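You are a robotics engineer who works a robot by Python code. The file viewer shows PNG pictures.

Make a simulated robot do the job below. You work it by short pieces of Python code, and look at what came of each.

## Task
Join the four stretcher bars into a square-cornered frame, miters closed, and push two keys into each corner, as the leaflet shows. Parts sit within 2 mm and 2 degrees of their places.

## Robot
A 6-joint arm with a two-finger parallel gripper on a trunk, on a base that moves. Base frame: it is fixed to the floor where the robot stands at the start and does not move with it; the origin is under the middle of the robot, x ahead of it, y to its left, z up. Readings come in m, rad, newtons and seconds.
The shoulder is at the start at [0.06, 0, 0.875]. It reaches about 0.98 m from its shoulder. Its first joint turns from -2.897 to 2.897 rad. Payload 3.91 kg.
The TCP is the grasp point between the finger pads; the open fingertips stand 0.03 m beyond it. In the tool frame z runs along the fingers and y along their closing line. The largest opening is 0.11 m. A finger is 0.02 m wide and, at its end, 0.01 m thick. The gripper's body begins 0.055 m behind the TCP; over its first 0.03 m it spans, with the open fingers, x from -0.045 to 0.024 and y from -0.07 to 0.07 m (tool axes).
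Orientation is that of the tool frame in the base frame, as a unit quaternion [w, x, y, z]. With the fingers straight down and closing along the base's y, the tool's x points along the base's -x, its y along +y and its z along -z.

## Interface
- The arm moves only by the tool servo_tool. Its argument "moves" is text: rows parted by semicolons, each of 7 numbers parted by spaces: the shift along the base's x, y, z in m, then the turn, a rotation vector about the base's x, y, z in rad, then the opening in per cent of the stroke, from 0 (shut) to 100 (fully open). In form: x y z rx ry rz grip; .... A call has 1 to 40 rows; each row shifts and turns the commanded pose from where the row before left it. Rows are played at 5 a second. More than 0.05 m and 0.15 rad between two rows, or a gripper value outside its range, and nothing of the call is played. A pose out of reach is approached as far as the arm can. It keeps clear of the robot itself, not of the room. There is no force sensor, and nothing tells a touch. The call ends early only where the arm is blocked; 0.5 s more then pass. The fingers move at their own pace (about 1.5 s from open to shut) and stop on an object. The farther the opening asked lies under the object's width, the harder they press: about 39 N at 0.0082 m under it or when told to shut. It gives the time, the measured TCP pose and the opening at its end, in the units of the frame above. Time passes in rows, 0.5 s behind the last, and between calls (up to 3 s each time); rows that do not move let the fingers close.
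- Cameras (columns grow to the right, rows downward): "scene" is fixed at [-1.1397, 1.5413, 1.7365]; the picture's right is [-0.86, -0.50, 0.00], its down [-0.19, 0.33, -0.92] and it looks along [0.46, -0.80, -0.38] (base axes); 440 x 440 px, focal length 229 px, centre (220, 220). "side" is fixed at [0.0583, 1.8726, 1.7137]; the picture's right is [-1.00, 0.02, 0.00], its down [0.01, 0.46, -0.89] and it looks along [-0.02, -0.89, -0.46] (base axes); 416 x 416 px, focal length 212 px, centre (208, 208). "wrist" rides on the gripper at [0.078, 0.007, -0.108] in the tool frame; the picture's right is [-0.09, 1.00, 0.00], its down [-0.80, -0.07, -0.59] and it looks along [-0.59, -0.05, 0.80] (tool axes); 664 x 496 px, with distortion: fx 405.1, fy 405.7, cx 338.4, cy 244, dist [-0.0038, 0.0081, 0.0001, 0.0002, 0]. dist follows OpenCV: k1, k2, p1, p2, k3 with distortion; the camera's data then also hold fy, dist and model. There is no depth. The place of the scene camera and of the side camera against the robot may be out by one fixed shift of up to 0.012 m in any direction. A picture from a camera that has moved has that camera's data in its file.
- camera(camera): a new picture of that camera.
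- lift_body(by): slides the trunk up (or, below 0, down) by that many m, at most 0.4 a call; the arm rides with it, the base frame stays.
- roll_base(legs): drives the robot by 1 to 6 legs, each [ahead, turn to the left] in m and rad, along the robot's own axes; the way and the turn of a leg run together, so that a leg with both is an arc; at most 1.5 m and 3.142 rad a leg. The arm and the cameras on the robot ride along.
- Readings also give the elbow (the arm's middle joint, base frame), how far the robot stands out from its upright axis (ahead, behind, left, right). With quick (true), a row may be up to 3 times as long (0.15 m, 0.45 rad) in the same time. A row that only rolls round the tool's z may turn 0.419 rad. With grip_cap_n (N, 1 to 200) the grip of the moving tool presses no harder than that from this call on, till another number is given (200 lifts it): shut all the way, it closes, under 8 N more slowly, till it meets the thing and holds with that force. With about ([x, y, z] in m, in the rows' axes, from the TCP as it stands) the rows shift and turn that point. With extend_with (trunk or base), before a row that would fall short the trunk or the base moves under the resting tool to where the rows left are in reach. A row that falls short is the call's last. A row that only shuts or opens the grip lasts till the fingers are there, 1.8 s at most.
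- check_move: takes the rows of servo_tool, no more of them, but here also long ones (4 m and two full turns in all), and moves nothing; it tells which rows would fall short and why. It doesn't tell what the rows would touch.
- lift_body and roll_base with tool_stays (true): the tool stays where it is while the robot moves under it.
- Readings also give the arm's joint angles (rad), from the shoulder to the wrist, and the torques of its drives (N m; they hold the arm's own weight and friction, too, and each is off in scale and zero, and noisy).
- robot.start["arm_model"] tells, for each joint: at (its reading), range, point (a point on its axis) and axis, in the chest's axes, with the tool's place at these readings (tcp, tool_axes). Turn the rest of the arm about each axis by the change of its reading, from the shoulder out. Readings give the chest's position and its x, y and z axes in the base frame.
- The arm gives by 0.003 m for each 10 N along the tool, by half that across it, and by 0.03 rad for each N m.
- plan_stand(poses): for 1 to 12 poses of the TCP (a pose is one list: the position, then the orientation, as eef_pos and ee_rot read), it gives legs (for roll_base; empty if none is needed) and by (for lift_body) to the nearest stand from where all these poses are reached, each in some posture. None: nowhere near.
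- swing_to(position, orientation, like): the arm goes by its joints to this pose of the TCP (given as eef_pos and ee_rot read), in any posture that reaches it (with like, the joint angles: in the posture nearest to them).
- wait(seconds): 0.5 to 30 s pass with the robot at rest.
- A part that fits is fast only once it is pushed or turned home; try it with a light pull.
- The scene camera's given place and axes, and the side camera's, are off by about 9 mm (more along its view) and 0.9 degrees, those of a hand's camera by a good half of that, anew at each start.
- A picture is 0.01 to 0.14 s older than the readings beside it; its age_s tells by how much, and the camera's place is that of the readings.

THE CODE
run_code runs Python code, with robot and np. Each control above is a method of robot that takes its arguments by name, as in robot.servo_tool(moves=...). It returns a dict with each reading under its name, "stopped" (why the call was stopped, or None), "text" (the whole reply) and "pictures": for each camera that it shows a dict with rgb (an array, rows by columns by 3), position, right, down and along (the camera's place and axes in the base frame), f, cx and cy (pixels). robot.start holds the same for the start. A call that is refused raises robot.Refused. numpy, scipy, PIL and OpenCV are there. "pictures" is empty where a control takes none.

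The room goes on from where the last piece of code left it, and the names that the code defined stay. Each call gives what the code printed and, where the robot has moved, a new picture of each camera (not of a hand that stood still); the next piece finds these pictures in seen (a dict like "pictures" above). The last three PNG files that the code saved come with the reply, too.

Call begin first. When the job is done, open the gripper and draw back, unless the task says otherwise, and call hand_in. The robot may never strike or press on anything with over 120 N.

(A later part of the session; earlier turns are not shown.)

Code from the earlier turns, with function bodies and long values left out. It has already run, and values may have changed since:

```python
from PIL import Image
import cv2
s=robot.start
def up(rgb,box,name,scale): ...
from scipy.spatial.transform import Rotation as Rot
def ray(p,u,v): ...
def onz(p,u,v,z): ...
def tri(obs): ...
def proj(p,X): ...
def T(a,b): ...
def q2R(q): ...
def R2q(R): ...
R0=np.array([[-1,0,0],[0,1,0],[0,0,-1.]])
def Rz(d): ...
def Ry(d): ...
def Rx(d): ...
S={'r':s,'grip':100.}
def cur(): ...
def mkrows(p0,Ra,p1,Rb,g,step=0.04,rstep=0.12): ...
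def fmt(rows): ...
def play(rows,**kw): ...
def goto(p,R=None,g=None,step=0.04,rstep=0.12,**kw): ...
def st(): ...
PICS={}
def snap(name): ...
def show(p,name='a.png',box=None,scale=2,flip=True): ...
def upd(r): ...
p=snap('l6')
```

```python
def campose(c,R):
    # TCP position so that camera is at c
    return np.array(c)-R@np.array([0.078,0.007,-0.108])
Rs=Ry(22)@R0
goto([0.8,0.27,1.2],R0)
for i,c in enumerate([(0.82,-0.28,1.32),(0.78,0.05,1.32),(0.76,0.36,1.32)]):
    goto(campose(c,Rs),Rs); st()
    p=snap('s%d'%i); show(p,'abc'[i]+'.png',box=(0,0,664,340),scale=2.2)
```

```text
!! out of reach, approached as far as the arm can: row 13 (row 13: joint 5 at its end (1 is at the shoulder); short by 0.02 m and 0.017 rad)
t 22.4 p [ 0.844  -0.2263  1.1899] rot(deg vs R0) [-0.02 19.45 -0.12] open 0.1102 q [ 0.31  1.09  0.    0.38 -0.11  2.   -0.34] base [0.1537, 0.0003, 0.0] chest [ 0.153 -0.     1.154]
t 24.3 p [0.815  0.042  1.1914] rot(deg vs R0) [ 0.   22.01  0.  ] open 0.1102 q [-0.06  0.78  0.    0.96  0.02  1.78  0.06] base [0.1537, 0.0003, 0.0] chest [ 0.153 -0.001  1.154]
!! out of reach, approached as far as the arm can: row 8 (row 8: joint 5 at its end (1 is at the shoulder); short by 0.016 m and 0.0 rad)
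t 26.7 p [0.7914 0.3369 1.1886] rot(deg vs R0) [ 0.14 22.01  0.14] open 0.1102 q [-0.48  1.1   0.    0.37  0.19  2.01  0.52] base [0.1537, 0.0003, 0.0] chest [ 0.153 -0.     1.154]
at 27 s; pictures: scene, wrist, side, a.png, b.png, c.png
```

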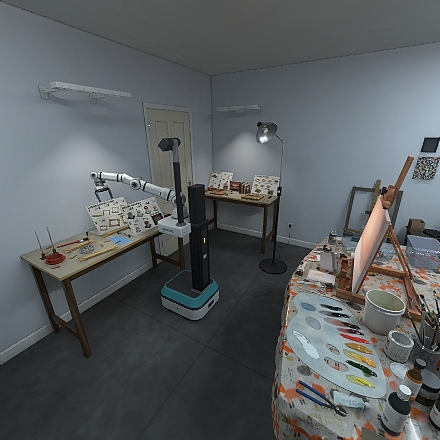

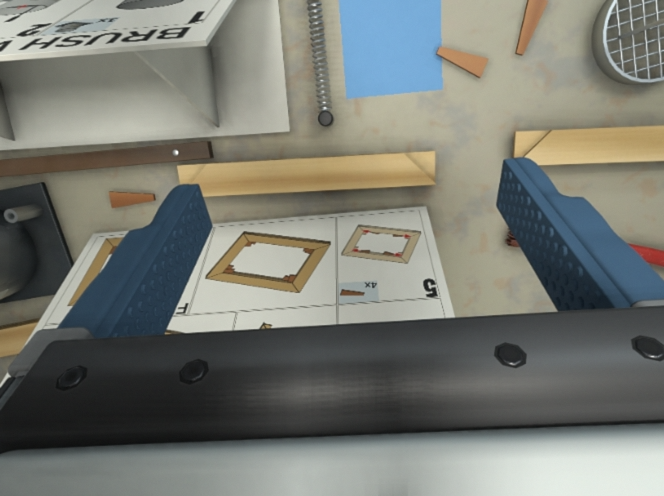

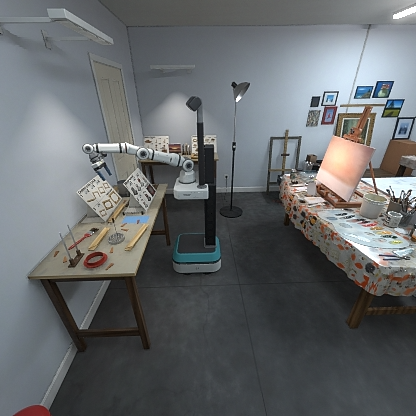

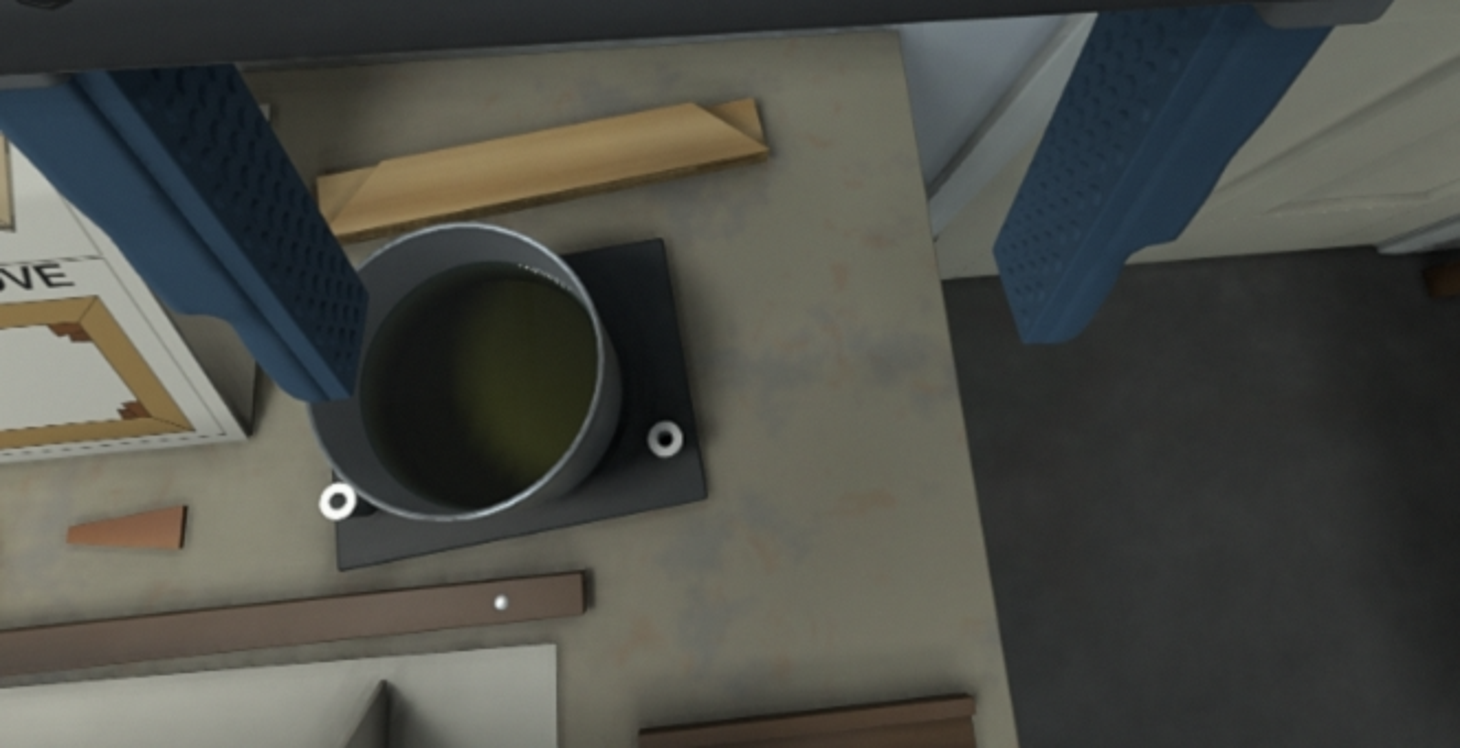

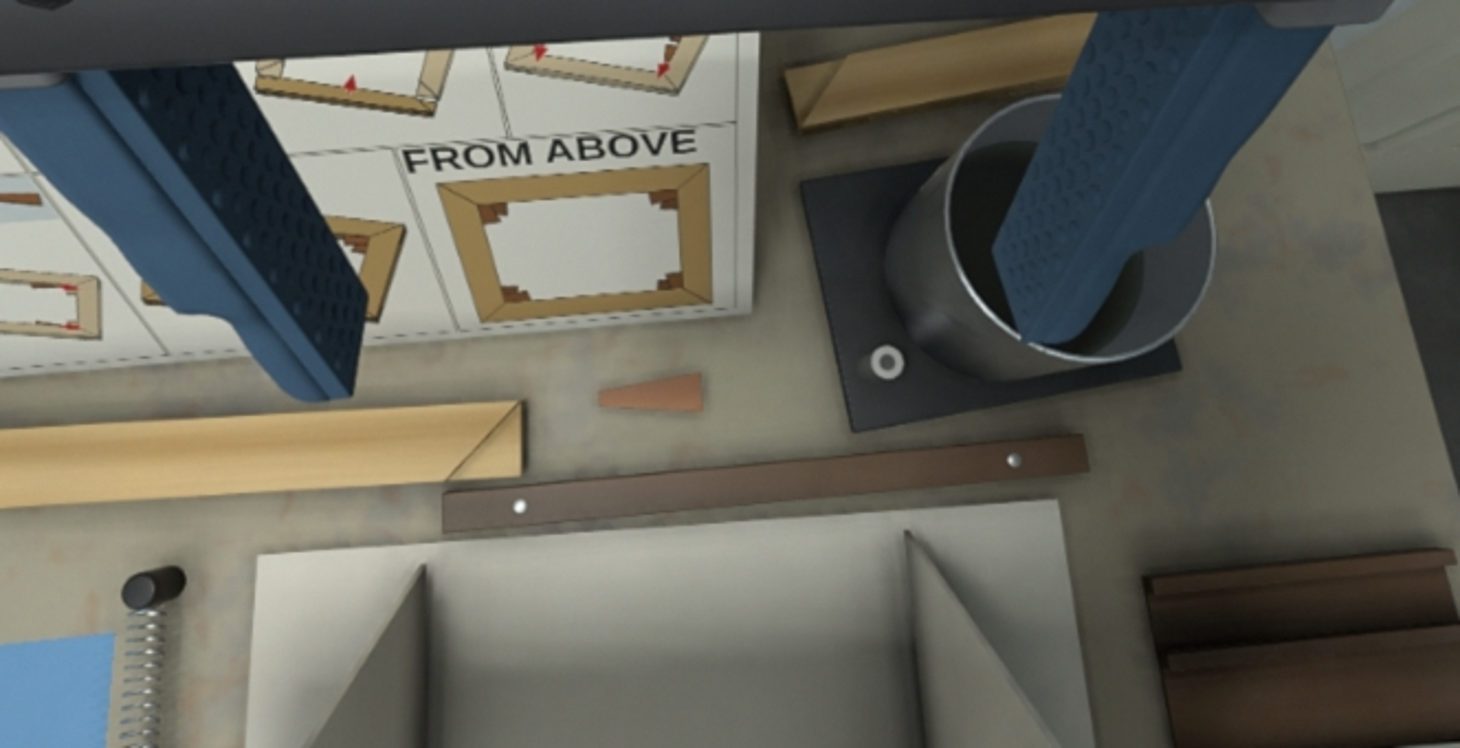

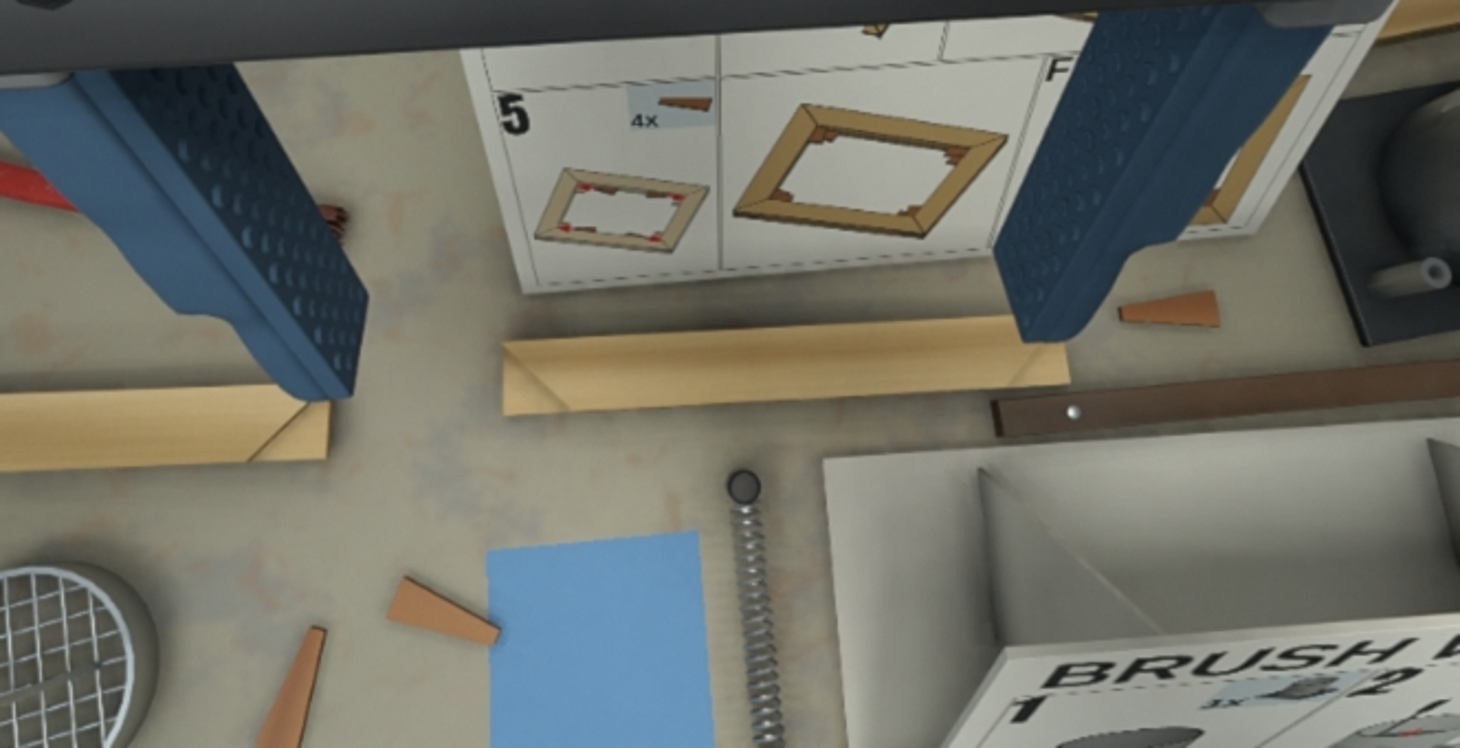

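```python
goto([0.65,0.1,1.25],R0); st()
r=upd(robot.roll_base(legs=[[0.04,0],[0,np.pi/2]],tool_stays=True)); st(); print(r['text'])
```

```text
t 29.0 p [0.6495 0.102  1.2532] rot(deg vs R0) [ 0.    0.   -0.11] open 0.1102 q [-0.23  0.13  0.    1.79  0.    1.23  0.23] base [0.1537, 0.0003, 0.0] chest [0.152 0.001 1.154]
t 43.4 p [0.6486 0.1065 1.2526] rot(deg vs R0) [-0.12 -0.34  0.46] open 0.1102 q [ 1.47  0.12  0.    1.8  -0.    1.22  0.1 ] base [0.2061, 0.0008, 1.577] chest [ 0.205 -0.     1.154]
clock: 43.4
eef_pos: [0.6486, 0.1065, 1.2526]
ee_rot: [0.003, -0.004, 1.0, -0.001]
opening: 0.1102
joint angles: [1.47, 0.117, 0.0, 1.799, -0.003, 1.218, 0.098]
joint torques: [-0.41, -9.22, -0.38, -9.29, -0.04, -0.15, 0.01]
elbow: [0.2859, 0.069, 1.549]
trunk travel left (down, up): [-0.58, 0.03]
robot x, y, heading: [0.2061, 0.0008, 1.577]
stands out: [0.26, 0.26, 0.263, 0.489]
chest position: [0.2048, -0.0003, 1.1542]
chest axes: [[-0.0047, 1.0, 0.0002], [-1.0, -0.0047, -0.0002], [-0.0002, -0.0002, 1.0]]
at 43 s; pictures: scene, wrist, side
```

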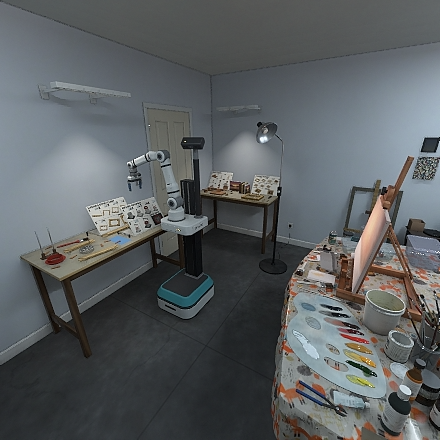

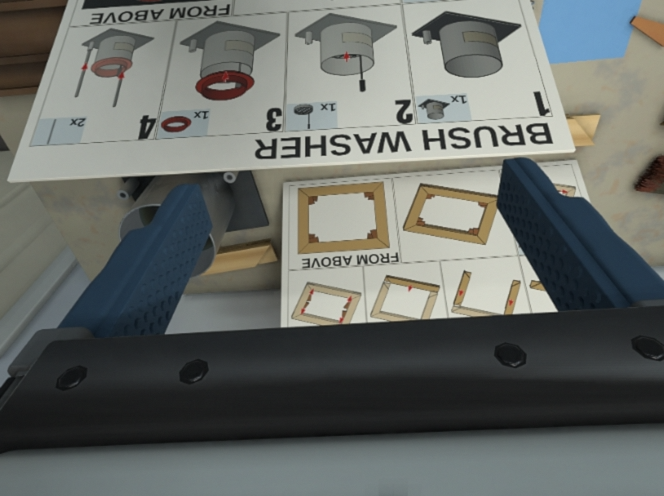

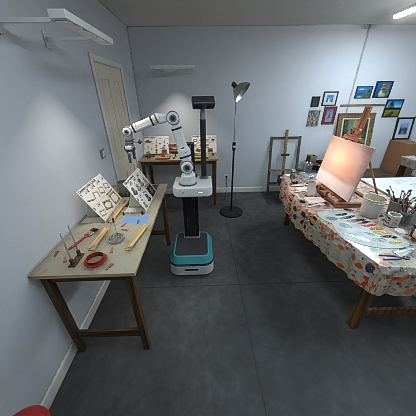

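```python
r=upd(robot.roll_base(legs=[[0.47,0]])); st()
for i,c in enumerate([(0.56,0.45,1.30),(0.56,0.78,1.30),(0.82,0.78,1.30),(0.82,0.52,1.30)]):
    goto(campose(c,Rs),Rs); st()
    p=snap('s%d'%(i+3))
    if i<3: show(p,'abc'[i]+'.png',box=(0,0,664,340),scale=2.2)
```

```text
t 47.1 p [0.6448 0.5838 1.2519] rot(deg vs R0) [-0.12 -0.34  0.46] open 0.1102 q [ 1.47  0.12  0.    1.8  -0.    1.22  0.1 ] base [0.2006, 0.4781, 1.577] chest [0.201 0.48  1.156]
t 48.5 p [0.5901 0.4443 1.1687] rot(deg vs R0) [ 0.24 22.01  0.05] open 0.1102 q [ 1.78  0.27  0.    1.87 -0.07  1.37 -0.18] base [0.2006, 0.4781, 1.577] chest [0.201 0.48  1.156]
t 50.9 p [0.5918 0.7674 1.1735] rot(deg vs R0) [-0.34 21.9   0.05] open 0.1102 q [1.11 0.37 0.   1.72 0.16 1.4  0.4 ] base [0.2006, 0.4781, 1.577] chest [0.201 0.478 1.156]
!! out of reach, approached as far as the arm can: row 7 (row 7: joint 5 at its end (1 is at the shoulder); short by 0.026 m and 0.0 rad)
t 52.9 p [0.8282 0.7773 1.1681] rot(deg vs R0) [ 0.27 22.26  0.17] open 0.1102 q [1.25 1.14 0.   0.33 0.14 2.03 0.36] base [0.2005, 0.4781, 1.577] chest [0.201 0.478 1.156]
t 54.7 p [0.8518 0.5122 1.1739] rot(deg vs R0) [ 0.2  21.68 -0.2 ] open 0.1102 q [ 1.61  1.    0.    0.62 -0.01  1.91 -0.03] base [0.2005, 0.4781, 1.577] chest [0.201 0.478 1.154]
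at 55 s; pictures: scene, wrist, side, a.png, b.png, c.png
```

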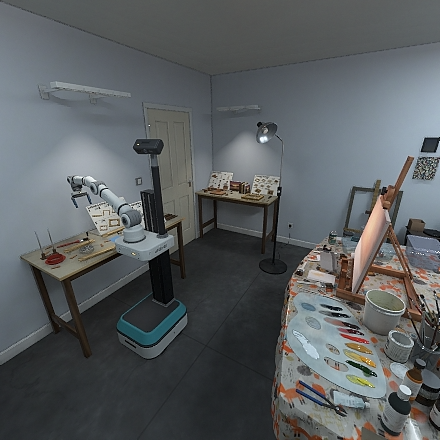

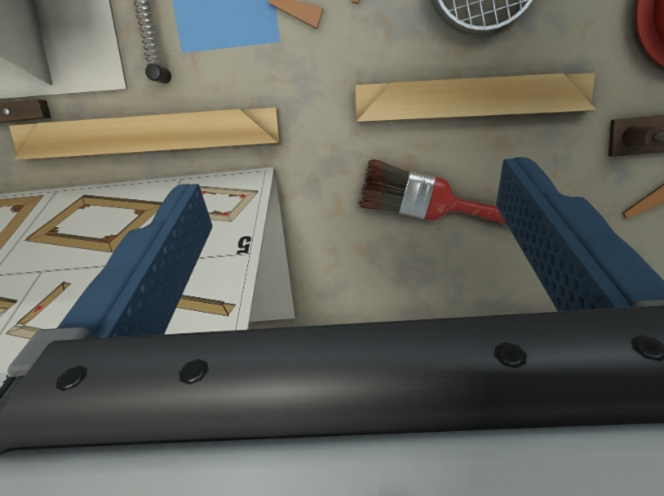

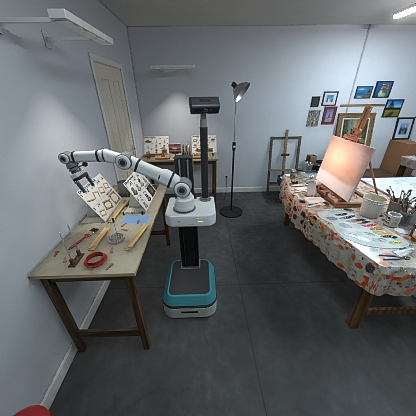

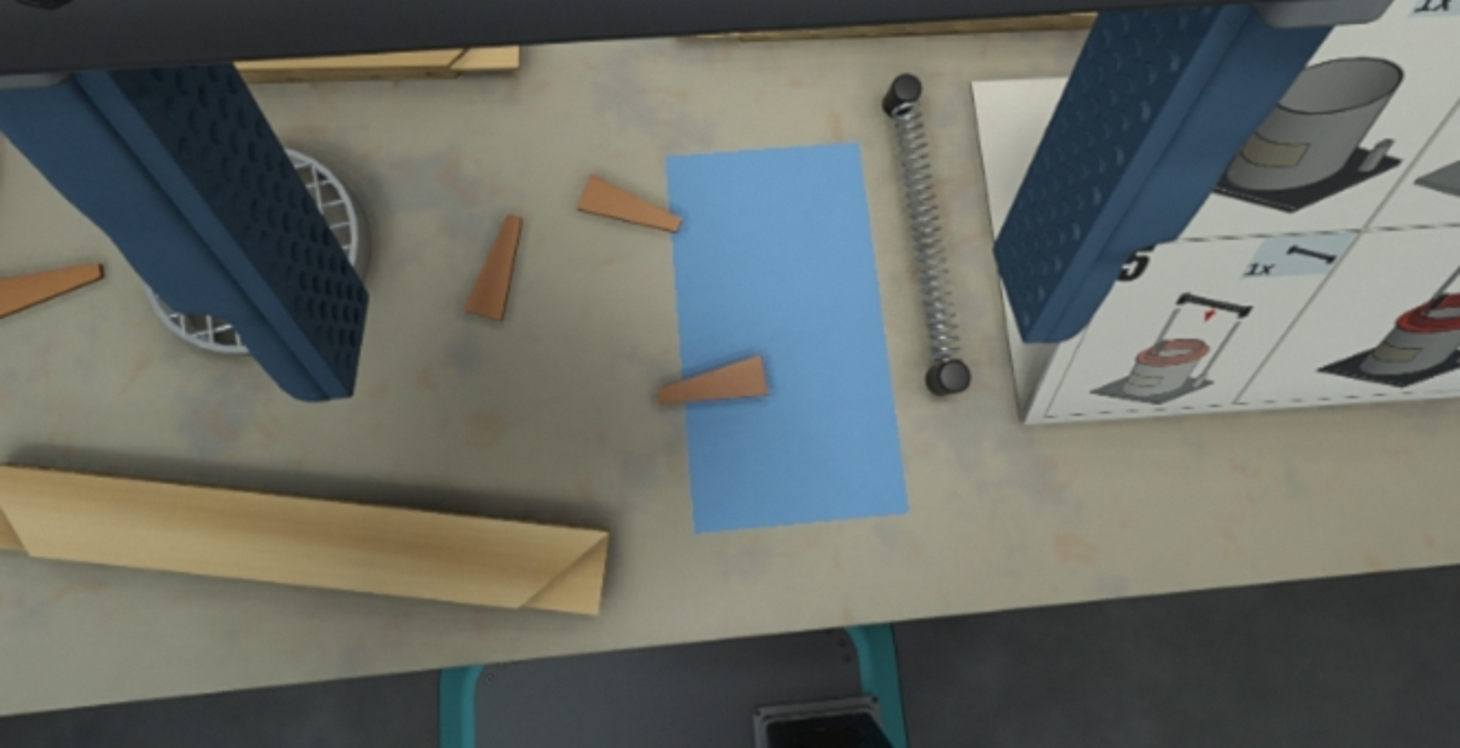

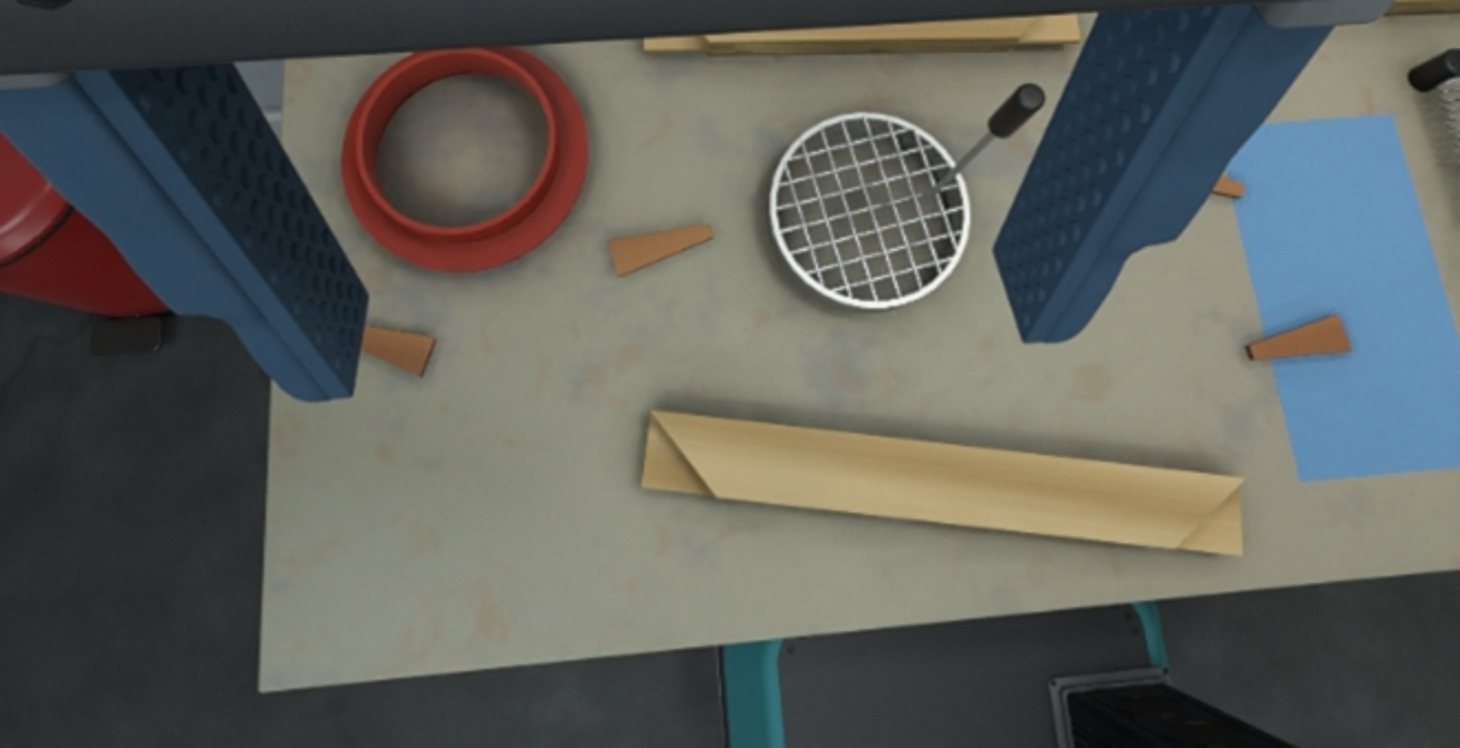

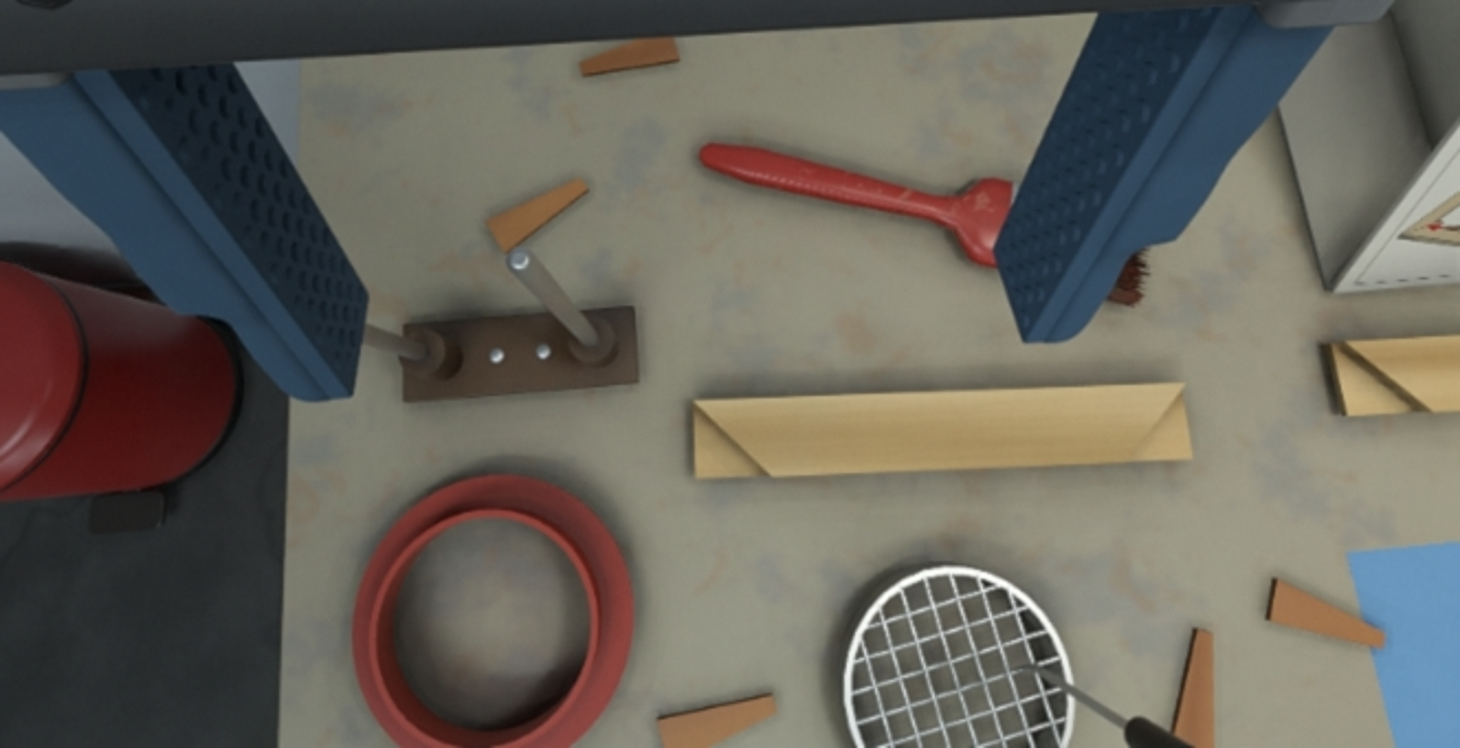

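```python
def F(u,v,sc=2.2,h=340): return (664-u/sc-0.5, h-v/sc-0.5)
P=PICS
print(tri([(P['s3'],*F(667,156)),(P['s2'],*F(487,550)),(P['s5'],*F(1348,552))]))
print(tri([(P['s3'],*F(860,143)),(P['s2'],*F(698,531)),(P['s4'],*F(1393,116))]))
print(tri([(P['s3'],*F(695,533)),(P['s4'],*F(1301,480))]))
print(tri([(P['s0'],*F(501,603)),(P['s1'],*F(1014,461))]))
print(tri([(P['s2'],*F(1073,412)),(P['s1'],*F(520,507))]))
mask=np.ones((496,664),np.uint8)
cv2.fillPoly(mask,[np.array([(0,330),(55,322),(125,225),(150,215),(172,180),(202,180),(216,225),(165,332),(560,308),(494,205),(500,154),(532,154),(562,190),(590,196),(664,295),(664,496),(0,496)])],0)
def ortho(p,x0,x1,y0,y1,z,res,usemask=False):
    # image: up=+x, left=+y
    xs=np.arange(x1,x0,-res); ys=np.arange(y1,y0,-res)
    X,Y=np.meshgrid(xs,ys,indexing='ij')
    W=np.stack([X.ravel(),Y.ravel(),np.full(X.size,z)],1)
    uv=proj(p,W).reshape(*X.shape,2).astype(np.float32)
    im=cv2.remap(p['rgb'],uv[...,0],uv[...,1],cv2.INTER_CUBIC)
    if usemask:
        m=cv2.remap(mask,uv[...,0],uv[...,1],cv2.INTER_NEAREST)
        d=np.hypot(X-p['position'][0],Y-p['position'][1])
        return im,m,d
    return im
def grid(im,x1,y1,res,step,col=(255,0,0)):
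    im=im.copy();H,W=im.shape[:2]
    ov=im.copy()
    for x in np.arange(np.floor(x1/step)*step,x1-H*res,-step):
        r=int(round((x1-x)/res)); cv2.line(ov,(0,r),(W,r),col,1); cv2.putText(im,'%.3f'%x,(2,r-2),0,0.4,(255,255,0),1);cv2.putText(ov,'%.3f'%x,(2,r-2),0,0.4,(255,255,0),1)
    for y in np.arange(np.floor(y1/step)*step,y1-W*res,-step):
        c=int(round((y1-y)/res)); cv2.line(ov,(c,0),(c,H),col,1); cv2.putText(im,'%.3f'%y,(c+2,12),0,0.4,(255,255,0),1);cv2.putText(ov,'%.3f'%y,(c+2,12),0,0.4,(255,255,0),1)
    return cv2.addWeighted(im,0.7,ov,0.3,0)
def mosaic(names,x0,x1,y0,y1,z,res):
    best=None
    for n in names:
        im,m,d=ortho(P[n],x0,x1,y0,y1,z,res,True); d=np.where(m>0,d,9)
        if best is None: best=d;out=im*(m[...,None]>0)
        else:
            k=d<best; out[k]=im[k]; best=np.minimum(best,d)
    return out
```

```text
(array([0.7144, 0.4509, 0.8235]), array([0.0006, 0.0007, 0.0005]))
(array([0.7139, 0.3414, 0.822 ]), array([0.0008, 0.0003, 0.0007]))
(array([0.5154, 0.45  , 0.8243]), array([0., 0.]))
(array([ 0.7591, -0.1237,  0.8376]), array([0.0006, 0.0006]))
(array([0.7574, 0.1361, 0.8332]), array([0.0009, 0.0009]))
at 55 s; pictures: none, as the robot has not moved
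```

```python
m=mosaic(['s%d'%i for i in range(7)],0.42,1.16,-0.5,1.1,0.826,0.001)
Image.fromarray(grid(m,1.16,1.1,0.001,0.1)).save('a.png')
```

```text
at 55 s; pictures: a.png
```

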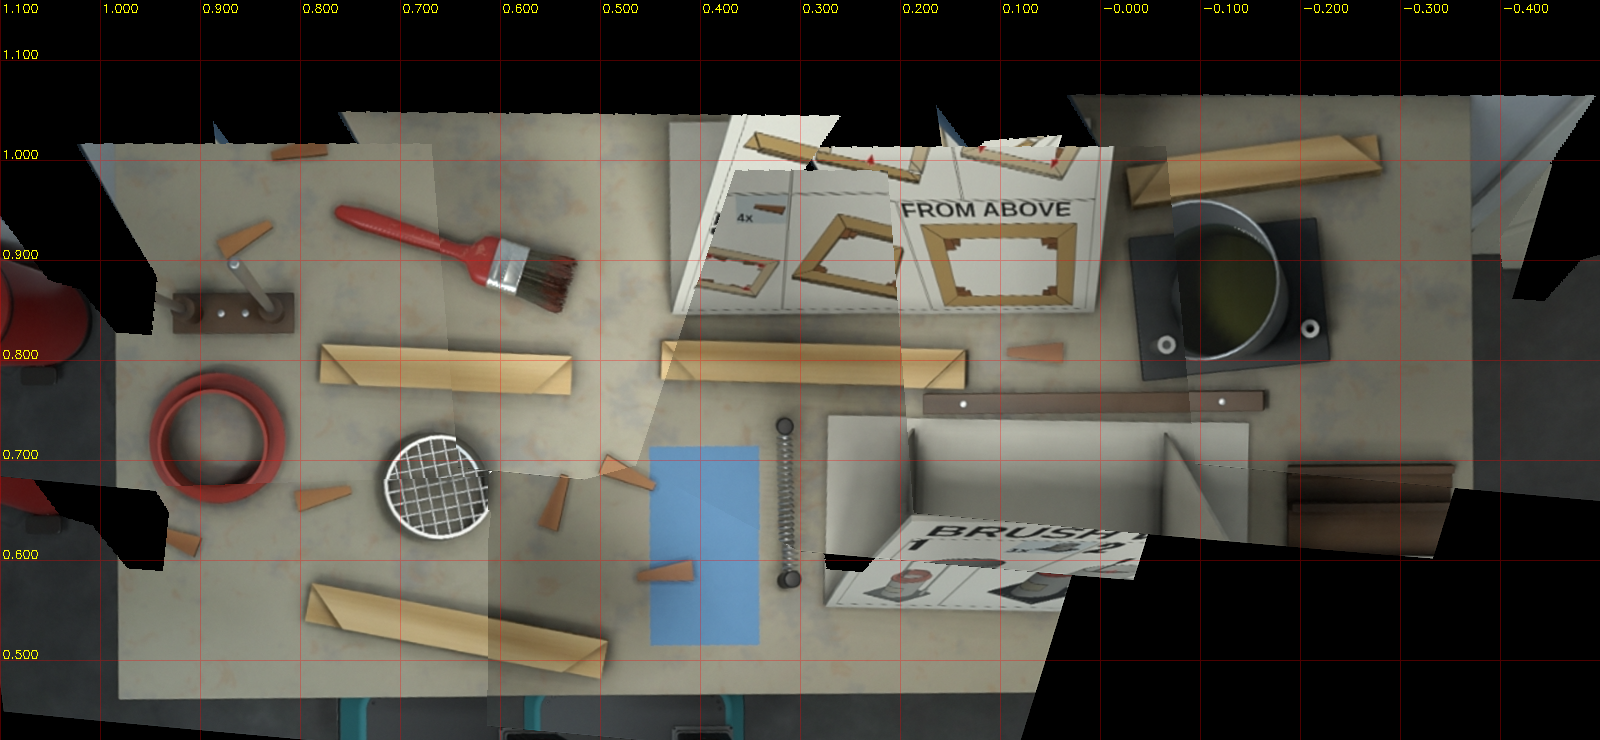

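```python
from scipy.optimize import least_squares
AM=s['arm_model']; J=[0,1,3,4,5,6]
def fk_chest(q,pts=False):
    R=np.eye(3);t=np.zeros(3);out=[]
    for j in J:
        a=np.array(AM['axis'][j]);a=a/np.linalg.norm(a);c=np.array(AM['point'][j])
        out.append(R@c+t)
        Rj=Rot.from_rotvec(a*(q[j]-AM['at'][j])).as_matrix()
        t=R@(c-Rj@c)+t;R=R@Rj
    p=R@np.array(AM['tcp'])+t; Rt=R@np.array(AM['tool_axes']).T
    return (p,Rt,out) if pts else (p,Rt)
def chest(base=None,z=None):
    r=S['r']; b=r['robot x, y, heading'] if base is None else base
    return np.array([b[0],b[1],r['chest position'][2] if z is None else z]),Rz(np.degrees(b[2]))
def fk(q,base=None,z=None):
    c,Rc=chest(base,z);p,R=fk_chest(q);return c+Rc@p,Rc@R
LO=np.array([AM['range'][j][0] for j in J]);HI=np.array([AM['range'][j][1] for j in J])
def ik(p,R,q0=None,base=None,z=None):
    if q0 is None: q0=S['r']['joint angles']
    def full(x): q=np.zeros(7);q[J]=x;return q
    def f(x):
        pp,RR=fk(full(x),base,z);return np.r_[pp-p,0.3*Rot.from_matrix(RR@R.T).as_rotvec()]
    x0=np.clip(np.array(q0)[J],LO+1e-3,HI-1e-3)
    r=least_squares(f,x0,bounds=(LO,HI),xtol=1e-6,ftol=1e-8,max_nfev=60)
    return full(r.x),np.linalg.norm(r.fun)
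print(fk(S['r']['joint angles'])[0],cur()[0],S['r']['joint angles'],S['r']['ee_rot'])
for n in ['s3','s4','s5','s6','l5','l6']:
    p=P[n];C=np.stack([p['right'],p['down'],p['along']],1)
    print(p['R'].T@(p['position']-p['tcp']),(p['R'].T@C).T.ravel())
for z in [1.155,1.0,0.9]:
  for y in [0.5,0.79]:
    print(z,y,ik(np.array([0.53,y,0.90]),Ry(-35)@R0,z=z))
```

```text
[0.8512 0.5145 1.1733] [0.8518 0.5122 1.1739] [1.611, 0.995, 0.0, 0.616, -0.007, 1.909, -0.031] [-0.188, 0.002, 0.982, 0.002]
[ 0.0774  0.0063 -0.1078] [-0.0884  0.9961 -0.     -0.7995 -0.0709 -0.5964 -0.5942 -0.0527  0.8026]
[ 0.0774  0.0073 -0.1072] [-0.0881  0.9962  0.0012 -0.8016 -0.0702 -0.5937 -0.5913 -0.0533  0.8047]
[ 0.077   0.0061 -0.109 ] [-0.0873  0.9962  0.0003 -0.8012 -0.07   -0.5944 -0.5922 -0.0523  0.8042]
[ 0.0773  0.0092 -0.1074] [-0.0895  0.9959 -0.0003 -0.8002 -0.0722 -0.5954 -0.593  -0.053   0.8034]
[ 0.0779  0.0063 -0.1073] [-0.0865  0.9962 -0.0012 -0.8013 -0.0703 -0.5941 -0.592  -0.0505  0.8043]
[ 0.0767  0.0063 -0.11  ] [-0.0877  0.9962 -0.0031 -0.8013 -0.0724 -0.5937 -0.5916 -0.0496  0.8047]
1.155 0.5 (array([ 1.7643,  0.7199,  0.    ,  2.5656, -0.1878, -0.6797, -0.0158]), np.float64(0.05526891027629471))
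1.155 0.79 (array([ 0.7065,  0.6982,  0.    ,  2.4282,  0.8875, -0.601 , -0.0207]), np.float64(9.093375273800874e-09))
1.0 0.5 (array([ 1.757 ,  0.0611,  0.    ,  2.5656,  1.4261,  0.1065, -1.5841]), np.float64(0.055337238832814314))
1.0 0.79 (array([ 0.7063,  0.2312,  0.    ,  2.4413, -1.4782,  0.4562,  2.239 ]), np.float64(6.842475274006008e-14))
0.9 0.5 (array([ 1.7543, -0.2731,  0.    ,  2.5656,  0.357 ,  0.2933, -0.4918]), np.float64(0.01591917583981624))
0.9 0.79 (array([ 0.7063,  0.0027,  0.    ,  2.344 , -0.9317,  0.5783,  1.6163]), np.float64(1.356378484997331e-15))
at 55 s; pictures: none, as the robot has not moved
```

```python
print('sieve base of rod',tri([(P['s4'],*F(938,188)),(P['s5'],*F(1020,665))]))
o,d=ray(P['s4'],*F(1031,95)); 
for z in [0.95,1.0,1.05]: print(z,onz(P['s4'],*F(1031,95),z))
print('rod top',[onz(P['s5'],*F(519,260),z) for z in (1.0,1.05,1.1)])
print('pot rim',tri([(P['s0'],*F(605,360)),(P['s1'],*F(1215,240))]))
print('leaf2 TL',tri([(P['s2'],*F(1003,648)),(P['l1'],*F(236,648,2,496))]))
print('leaf1 TR',tri([(P['l2'],*F(957,414,2,496)),(P['l5'],*F(1030,25,2.4,340)),(P['l3'],*F(1081,56,2.4,340))]))
goto([0.6,0.5,1.15],R0)
r=upd(robot.roll_base(legs=[[-0.3,0]],tool_stays=True)); st()
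for tgt in ([0.53,0.52,0.93],[0.53,0.5,0.895]): print(ik(np.array(tgt),Ry(-30)@R0))
```

```text
sieve base of rod (array([0.6817, 0.6304, 0.8428]), array([0.0039, 0.0039]))
0.95 [0.6919 0.6149 0.95  ]
1.0 [0.6732 0.6377 1.    ]
1.05 [0.6544 0.6605 1.05  ]
rod top [array([0.8606, 0.8357, 1.    ]), array([0.8501, 0.8268, 1.05  ]), array([0.8397, 0.818 , 1.1   ])]
pot rim (array([ 0.8544, -0.1896,  0.9459]), array([0.0051, 0.0051]))
leaf2 TL (array([0.7059, 0.2728, 1.088 ]), array([0.0008, 0.0008]))
leaf1 TR (array([0.8181, 0.0914, 1.2047]), array([0.0201, 0.0186, 0.0027]))
t 63.1 p [0.5985 0.5043 1.1487] rot(deg vs R0) [-0.11  0.11  0.11] open 0.1102 q [ 0.99  0.28  0.    1.88 -0.    0.98  0.59] base [0.2011, 0.1832, 1.574] chest [0.201 0.181 1.154]
(array([ 0.6891,  0.5928,  0.    ,  2.3703, -1.958 ,  0.4311,  2.8063]), np.float64(6.549674686746029e-13))
(array([ 0.7238,  0.6829,  0.    ,  2.3873, -2.1674,  0.4762,  3.002 ]), np.float64(0.0038675641470988236))
at 63 s; pictures: scene, wrist, side
```

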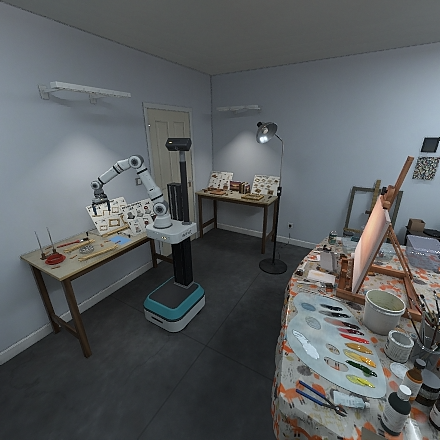

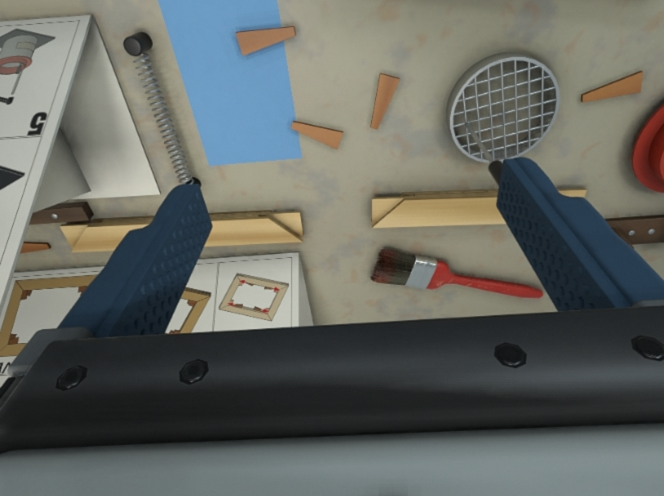

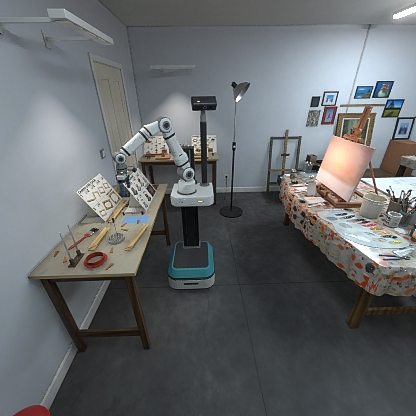

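```python
Rt=Ry(-25)@R0
print(ik(np.array([0.75,0.485,0.895]),Rt))
goto([0.68,0.48,1.02],Ry(-12)@R0); st(); snap('c0')
goto([0.76,0.485,0.90],Rt); st()
p=snap('c1'); show(p,'a.png',box=(0,0,664,340),scale=2.4)
```

```text
(array([ 1.0921,  0.8359,  0.    ,  1.8405, -1.2186,  0.2103,  1.654 ]), np.float64(6.782397037967587e-09))
t 64.3 p [0.6784 0.4798 1.0223] rot(deg vs R0) [ -0.23 -11.93   0.02] open 0.1102 q [ 1.07  0.52  0.    1.93 -0.21  0.52  0.68] base [0.2011, 0.1832, 1.574] chest [0.201 0.18  1.154]
t 65.7 p [0.7613 0.4844 0.8984] rot(deg vs R0) [  0.37 -24.96  -0.08] open 0.1102 q [ 1.1   0.84  0.    1.81 -1.1   0.21  1.53] base [0.2011, 0.1832, 1.574] chest [0.201 0.18  1.154]
at 66 s; pictures: scene, wrist, side, a.png
```

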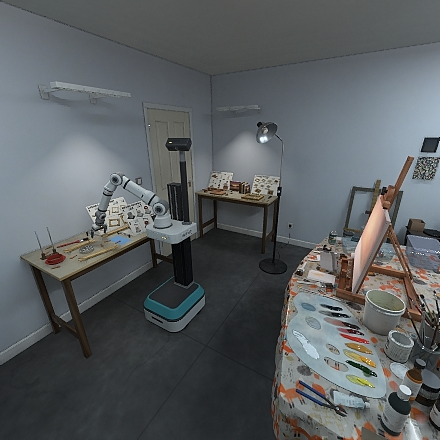

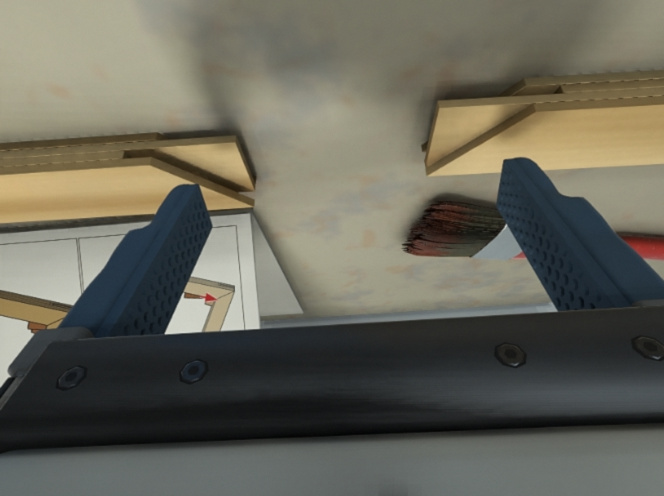

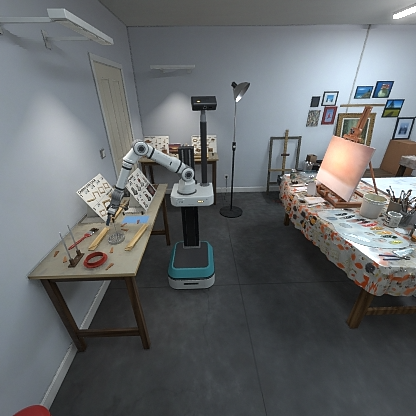

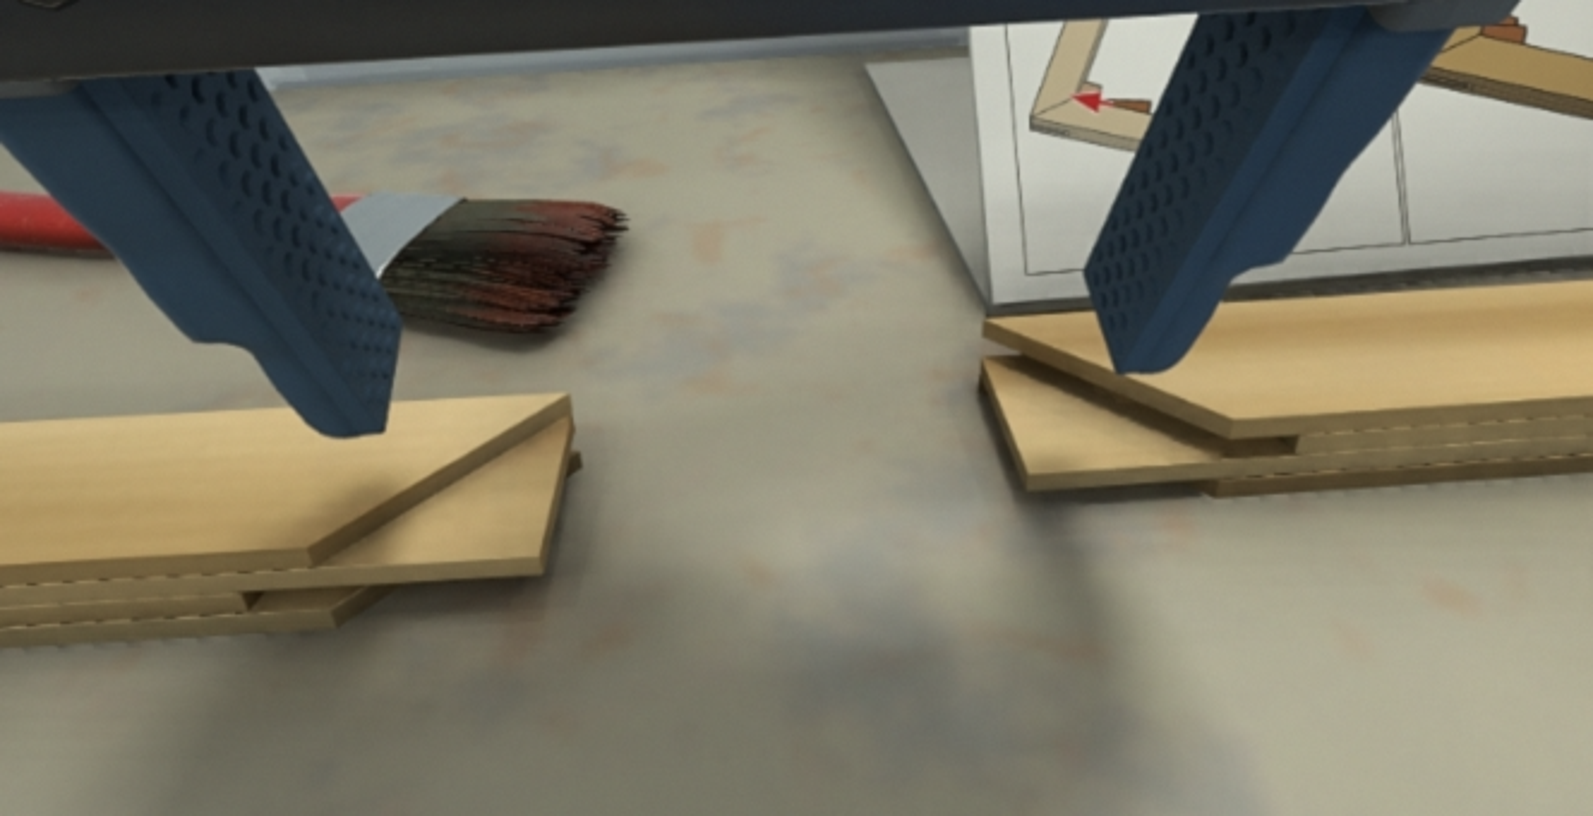

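```python
goto([0.775,0.50,0.885],Ry(-30)@R0); st()
p=snap('c2'); show(p,'a.png',box=(0,0,664,340),scale=2.4)
goto([0.73,0.45,0.89],Ry(-20)@R0); st()
p=snap('c3'); show(p,'b.png',box=(0,0,664,340),scale=2.4)
goto([0.68,0.46,0.98],R0); snap('c4')
goto([0.66,0.46,1.08],R0); snap('c5')
k=6
for yaw,tilt,pos in [(-40,10,(0.66,0.46,1.08)),(-90,10,(0.66,0.44,1.08)),(-90,-5,(0.62,0.50,1.10)),(-45,20,(0.62,0.5,1.10)),(0,20,(0.62,0.46,1.06)),(45,15,(0.64,0.46,1.08)),(90,15,(0.66,0.5,1.08)),(90,0,(0.70,0.45,1.10)),(40,0,(0.68,0.46,1.07))]:
    R=Rz(yaw)@Ry(tilt)@R0
    q,e=ik(np.array(pos),R)
    if e>1e-3: print('skip',yaw,tilt); continue
    goto(pos,R); st(); snap('c%d'%k); k+=1
```

```text
t 66.4 p [0.7756 0.4996 0.8839] rot(deg vs R0) [  0.   -30.27   0.  ] open 0.1102 q [ 1.07  0.9   0.    1.77 -1.58  0.24  2.02] base [0.2011, 0.1832, 1.574] chest [0.202 0.179 1.155]
t 67.3 p [0.7284 0.4536 0.8897] rot(deg vs R0) [  0.   -19.92   0.  ] open 0.1102 q [ 1.14  0.81  0.    1.9  -0.93  0.18  1.33] base [0.2011, 0.1832, 1.574] chest [0.202 0.18  1.154]
t 71.8 p [0.6604 0.4593 1.0822] rot(deg vs R0) [ -0.17  10.19 -40.05] open 0.1102 q [1.19 0.48 0.   1.79 0.19 0.97 0.97] base [0.2011, 0.1832, 1.574] chest [0.202 0.18  1.154]
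t 73.9 p [0.6594 0.4393 1.079 ] rot(deg vs R0) [ -0.05   9.9  -90.57] open 0.1102 q [1.23 0.4  0.   1.92 0.24 0.77 1.76] base [0.2011, 0.1832, 1.574] chest [0.202 0.18  1.154]
t 75.0 p [0.6188 0.5012 1.1002] rot(deg vs R0) [  0.3   -5.19 -89.53] open 0.1102 q [ 0.98  0.4   0.    1.86 -0.1   0.94  2.21] base [0.2011, 0.1831, 1.574] chest [0.202 0.18  1.155]
t 77.0 p [0.6203 0.4988 1.0994] rot(deg vs R0) [ -0.45  20.28 -45.13] open 0.1102 q [1.16 0.44 0.   1.82 0.38 1.04 0.98] base [0.2011, 0.1832, 1.574] chest [0.202 0.18  1.155]
t 78.9 p [0.6192 0.4604 1.0602] rot(deg vs R0) [ 0.22 19.81 -0.08] open 0.1102 q [1.15 0.55 0.   1.78 0.16 1.14 0.34] base [0.2011, 0.1832, 1.574] chest [0.202 0.18  1.155]
t 80.8 p [0.6425 0.4604 1.0803] rot(deg vs R0) [-0.16 14.88 45.19] open 0.1102 q [ 1.08  0.52  0.    1.74 -0.08  1.14 -0.25] base [0.2011, 0.1832, 1.574] chest [0.202 0.179 1.155]
t 82.6 p [0.661  0.4989 1.0793] rot(deg vs R0) [ 0.17 15.11 90.02] open 0.1102 q [ 0.98  0.55  0.    1.68 -0.25  1.07 -0.84] base [0.2011, 0.1832, 1.574] chest [0.202 0.18  1.155]
t 83.7 p [0.6997 0.4513 1.1013] rot(deg vs R0) [-0.16  0.32 90.  ] open 0.1102 q [ 1.17  0.48  0.    1.72 -0.01  0.95 -1.16] base [0.2011, 0.1832, 1.574] chest [0.202 0.181 1.154]
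t 85.8 p [0.6787 0.4603 1.0698] rot(deg vs R0) [-0.22 -0.28 39.52] open 0.1102 q [ 1.14  0.49  0.    1.8  -0.    0.85 -0.26] base [0.2011, 0.1832, 1.574] chest [0.202 0.179 1.154]
at 86 s; pictures: scene, wrist, side, a.png, b.png
```

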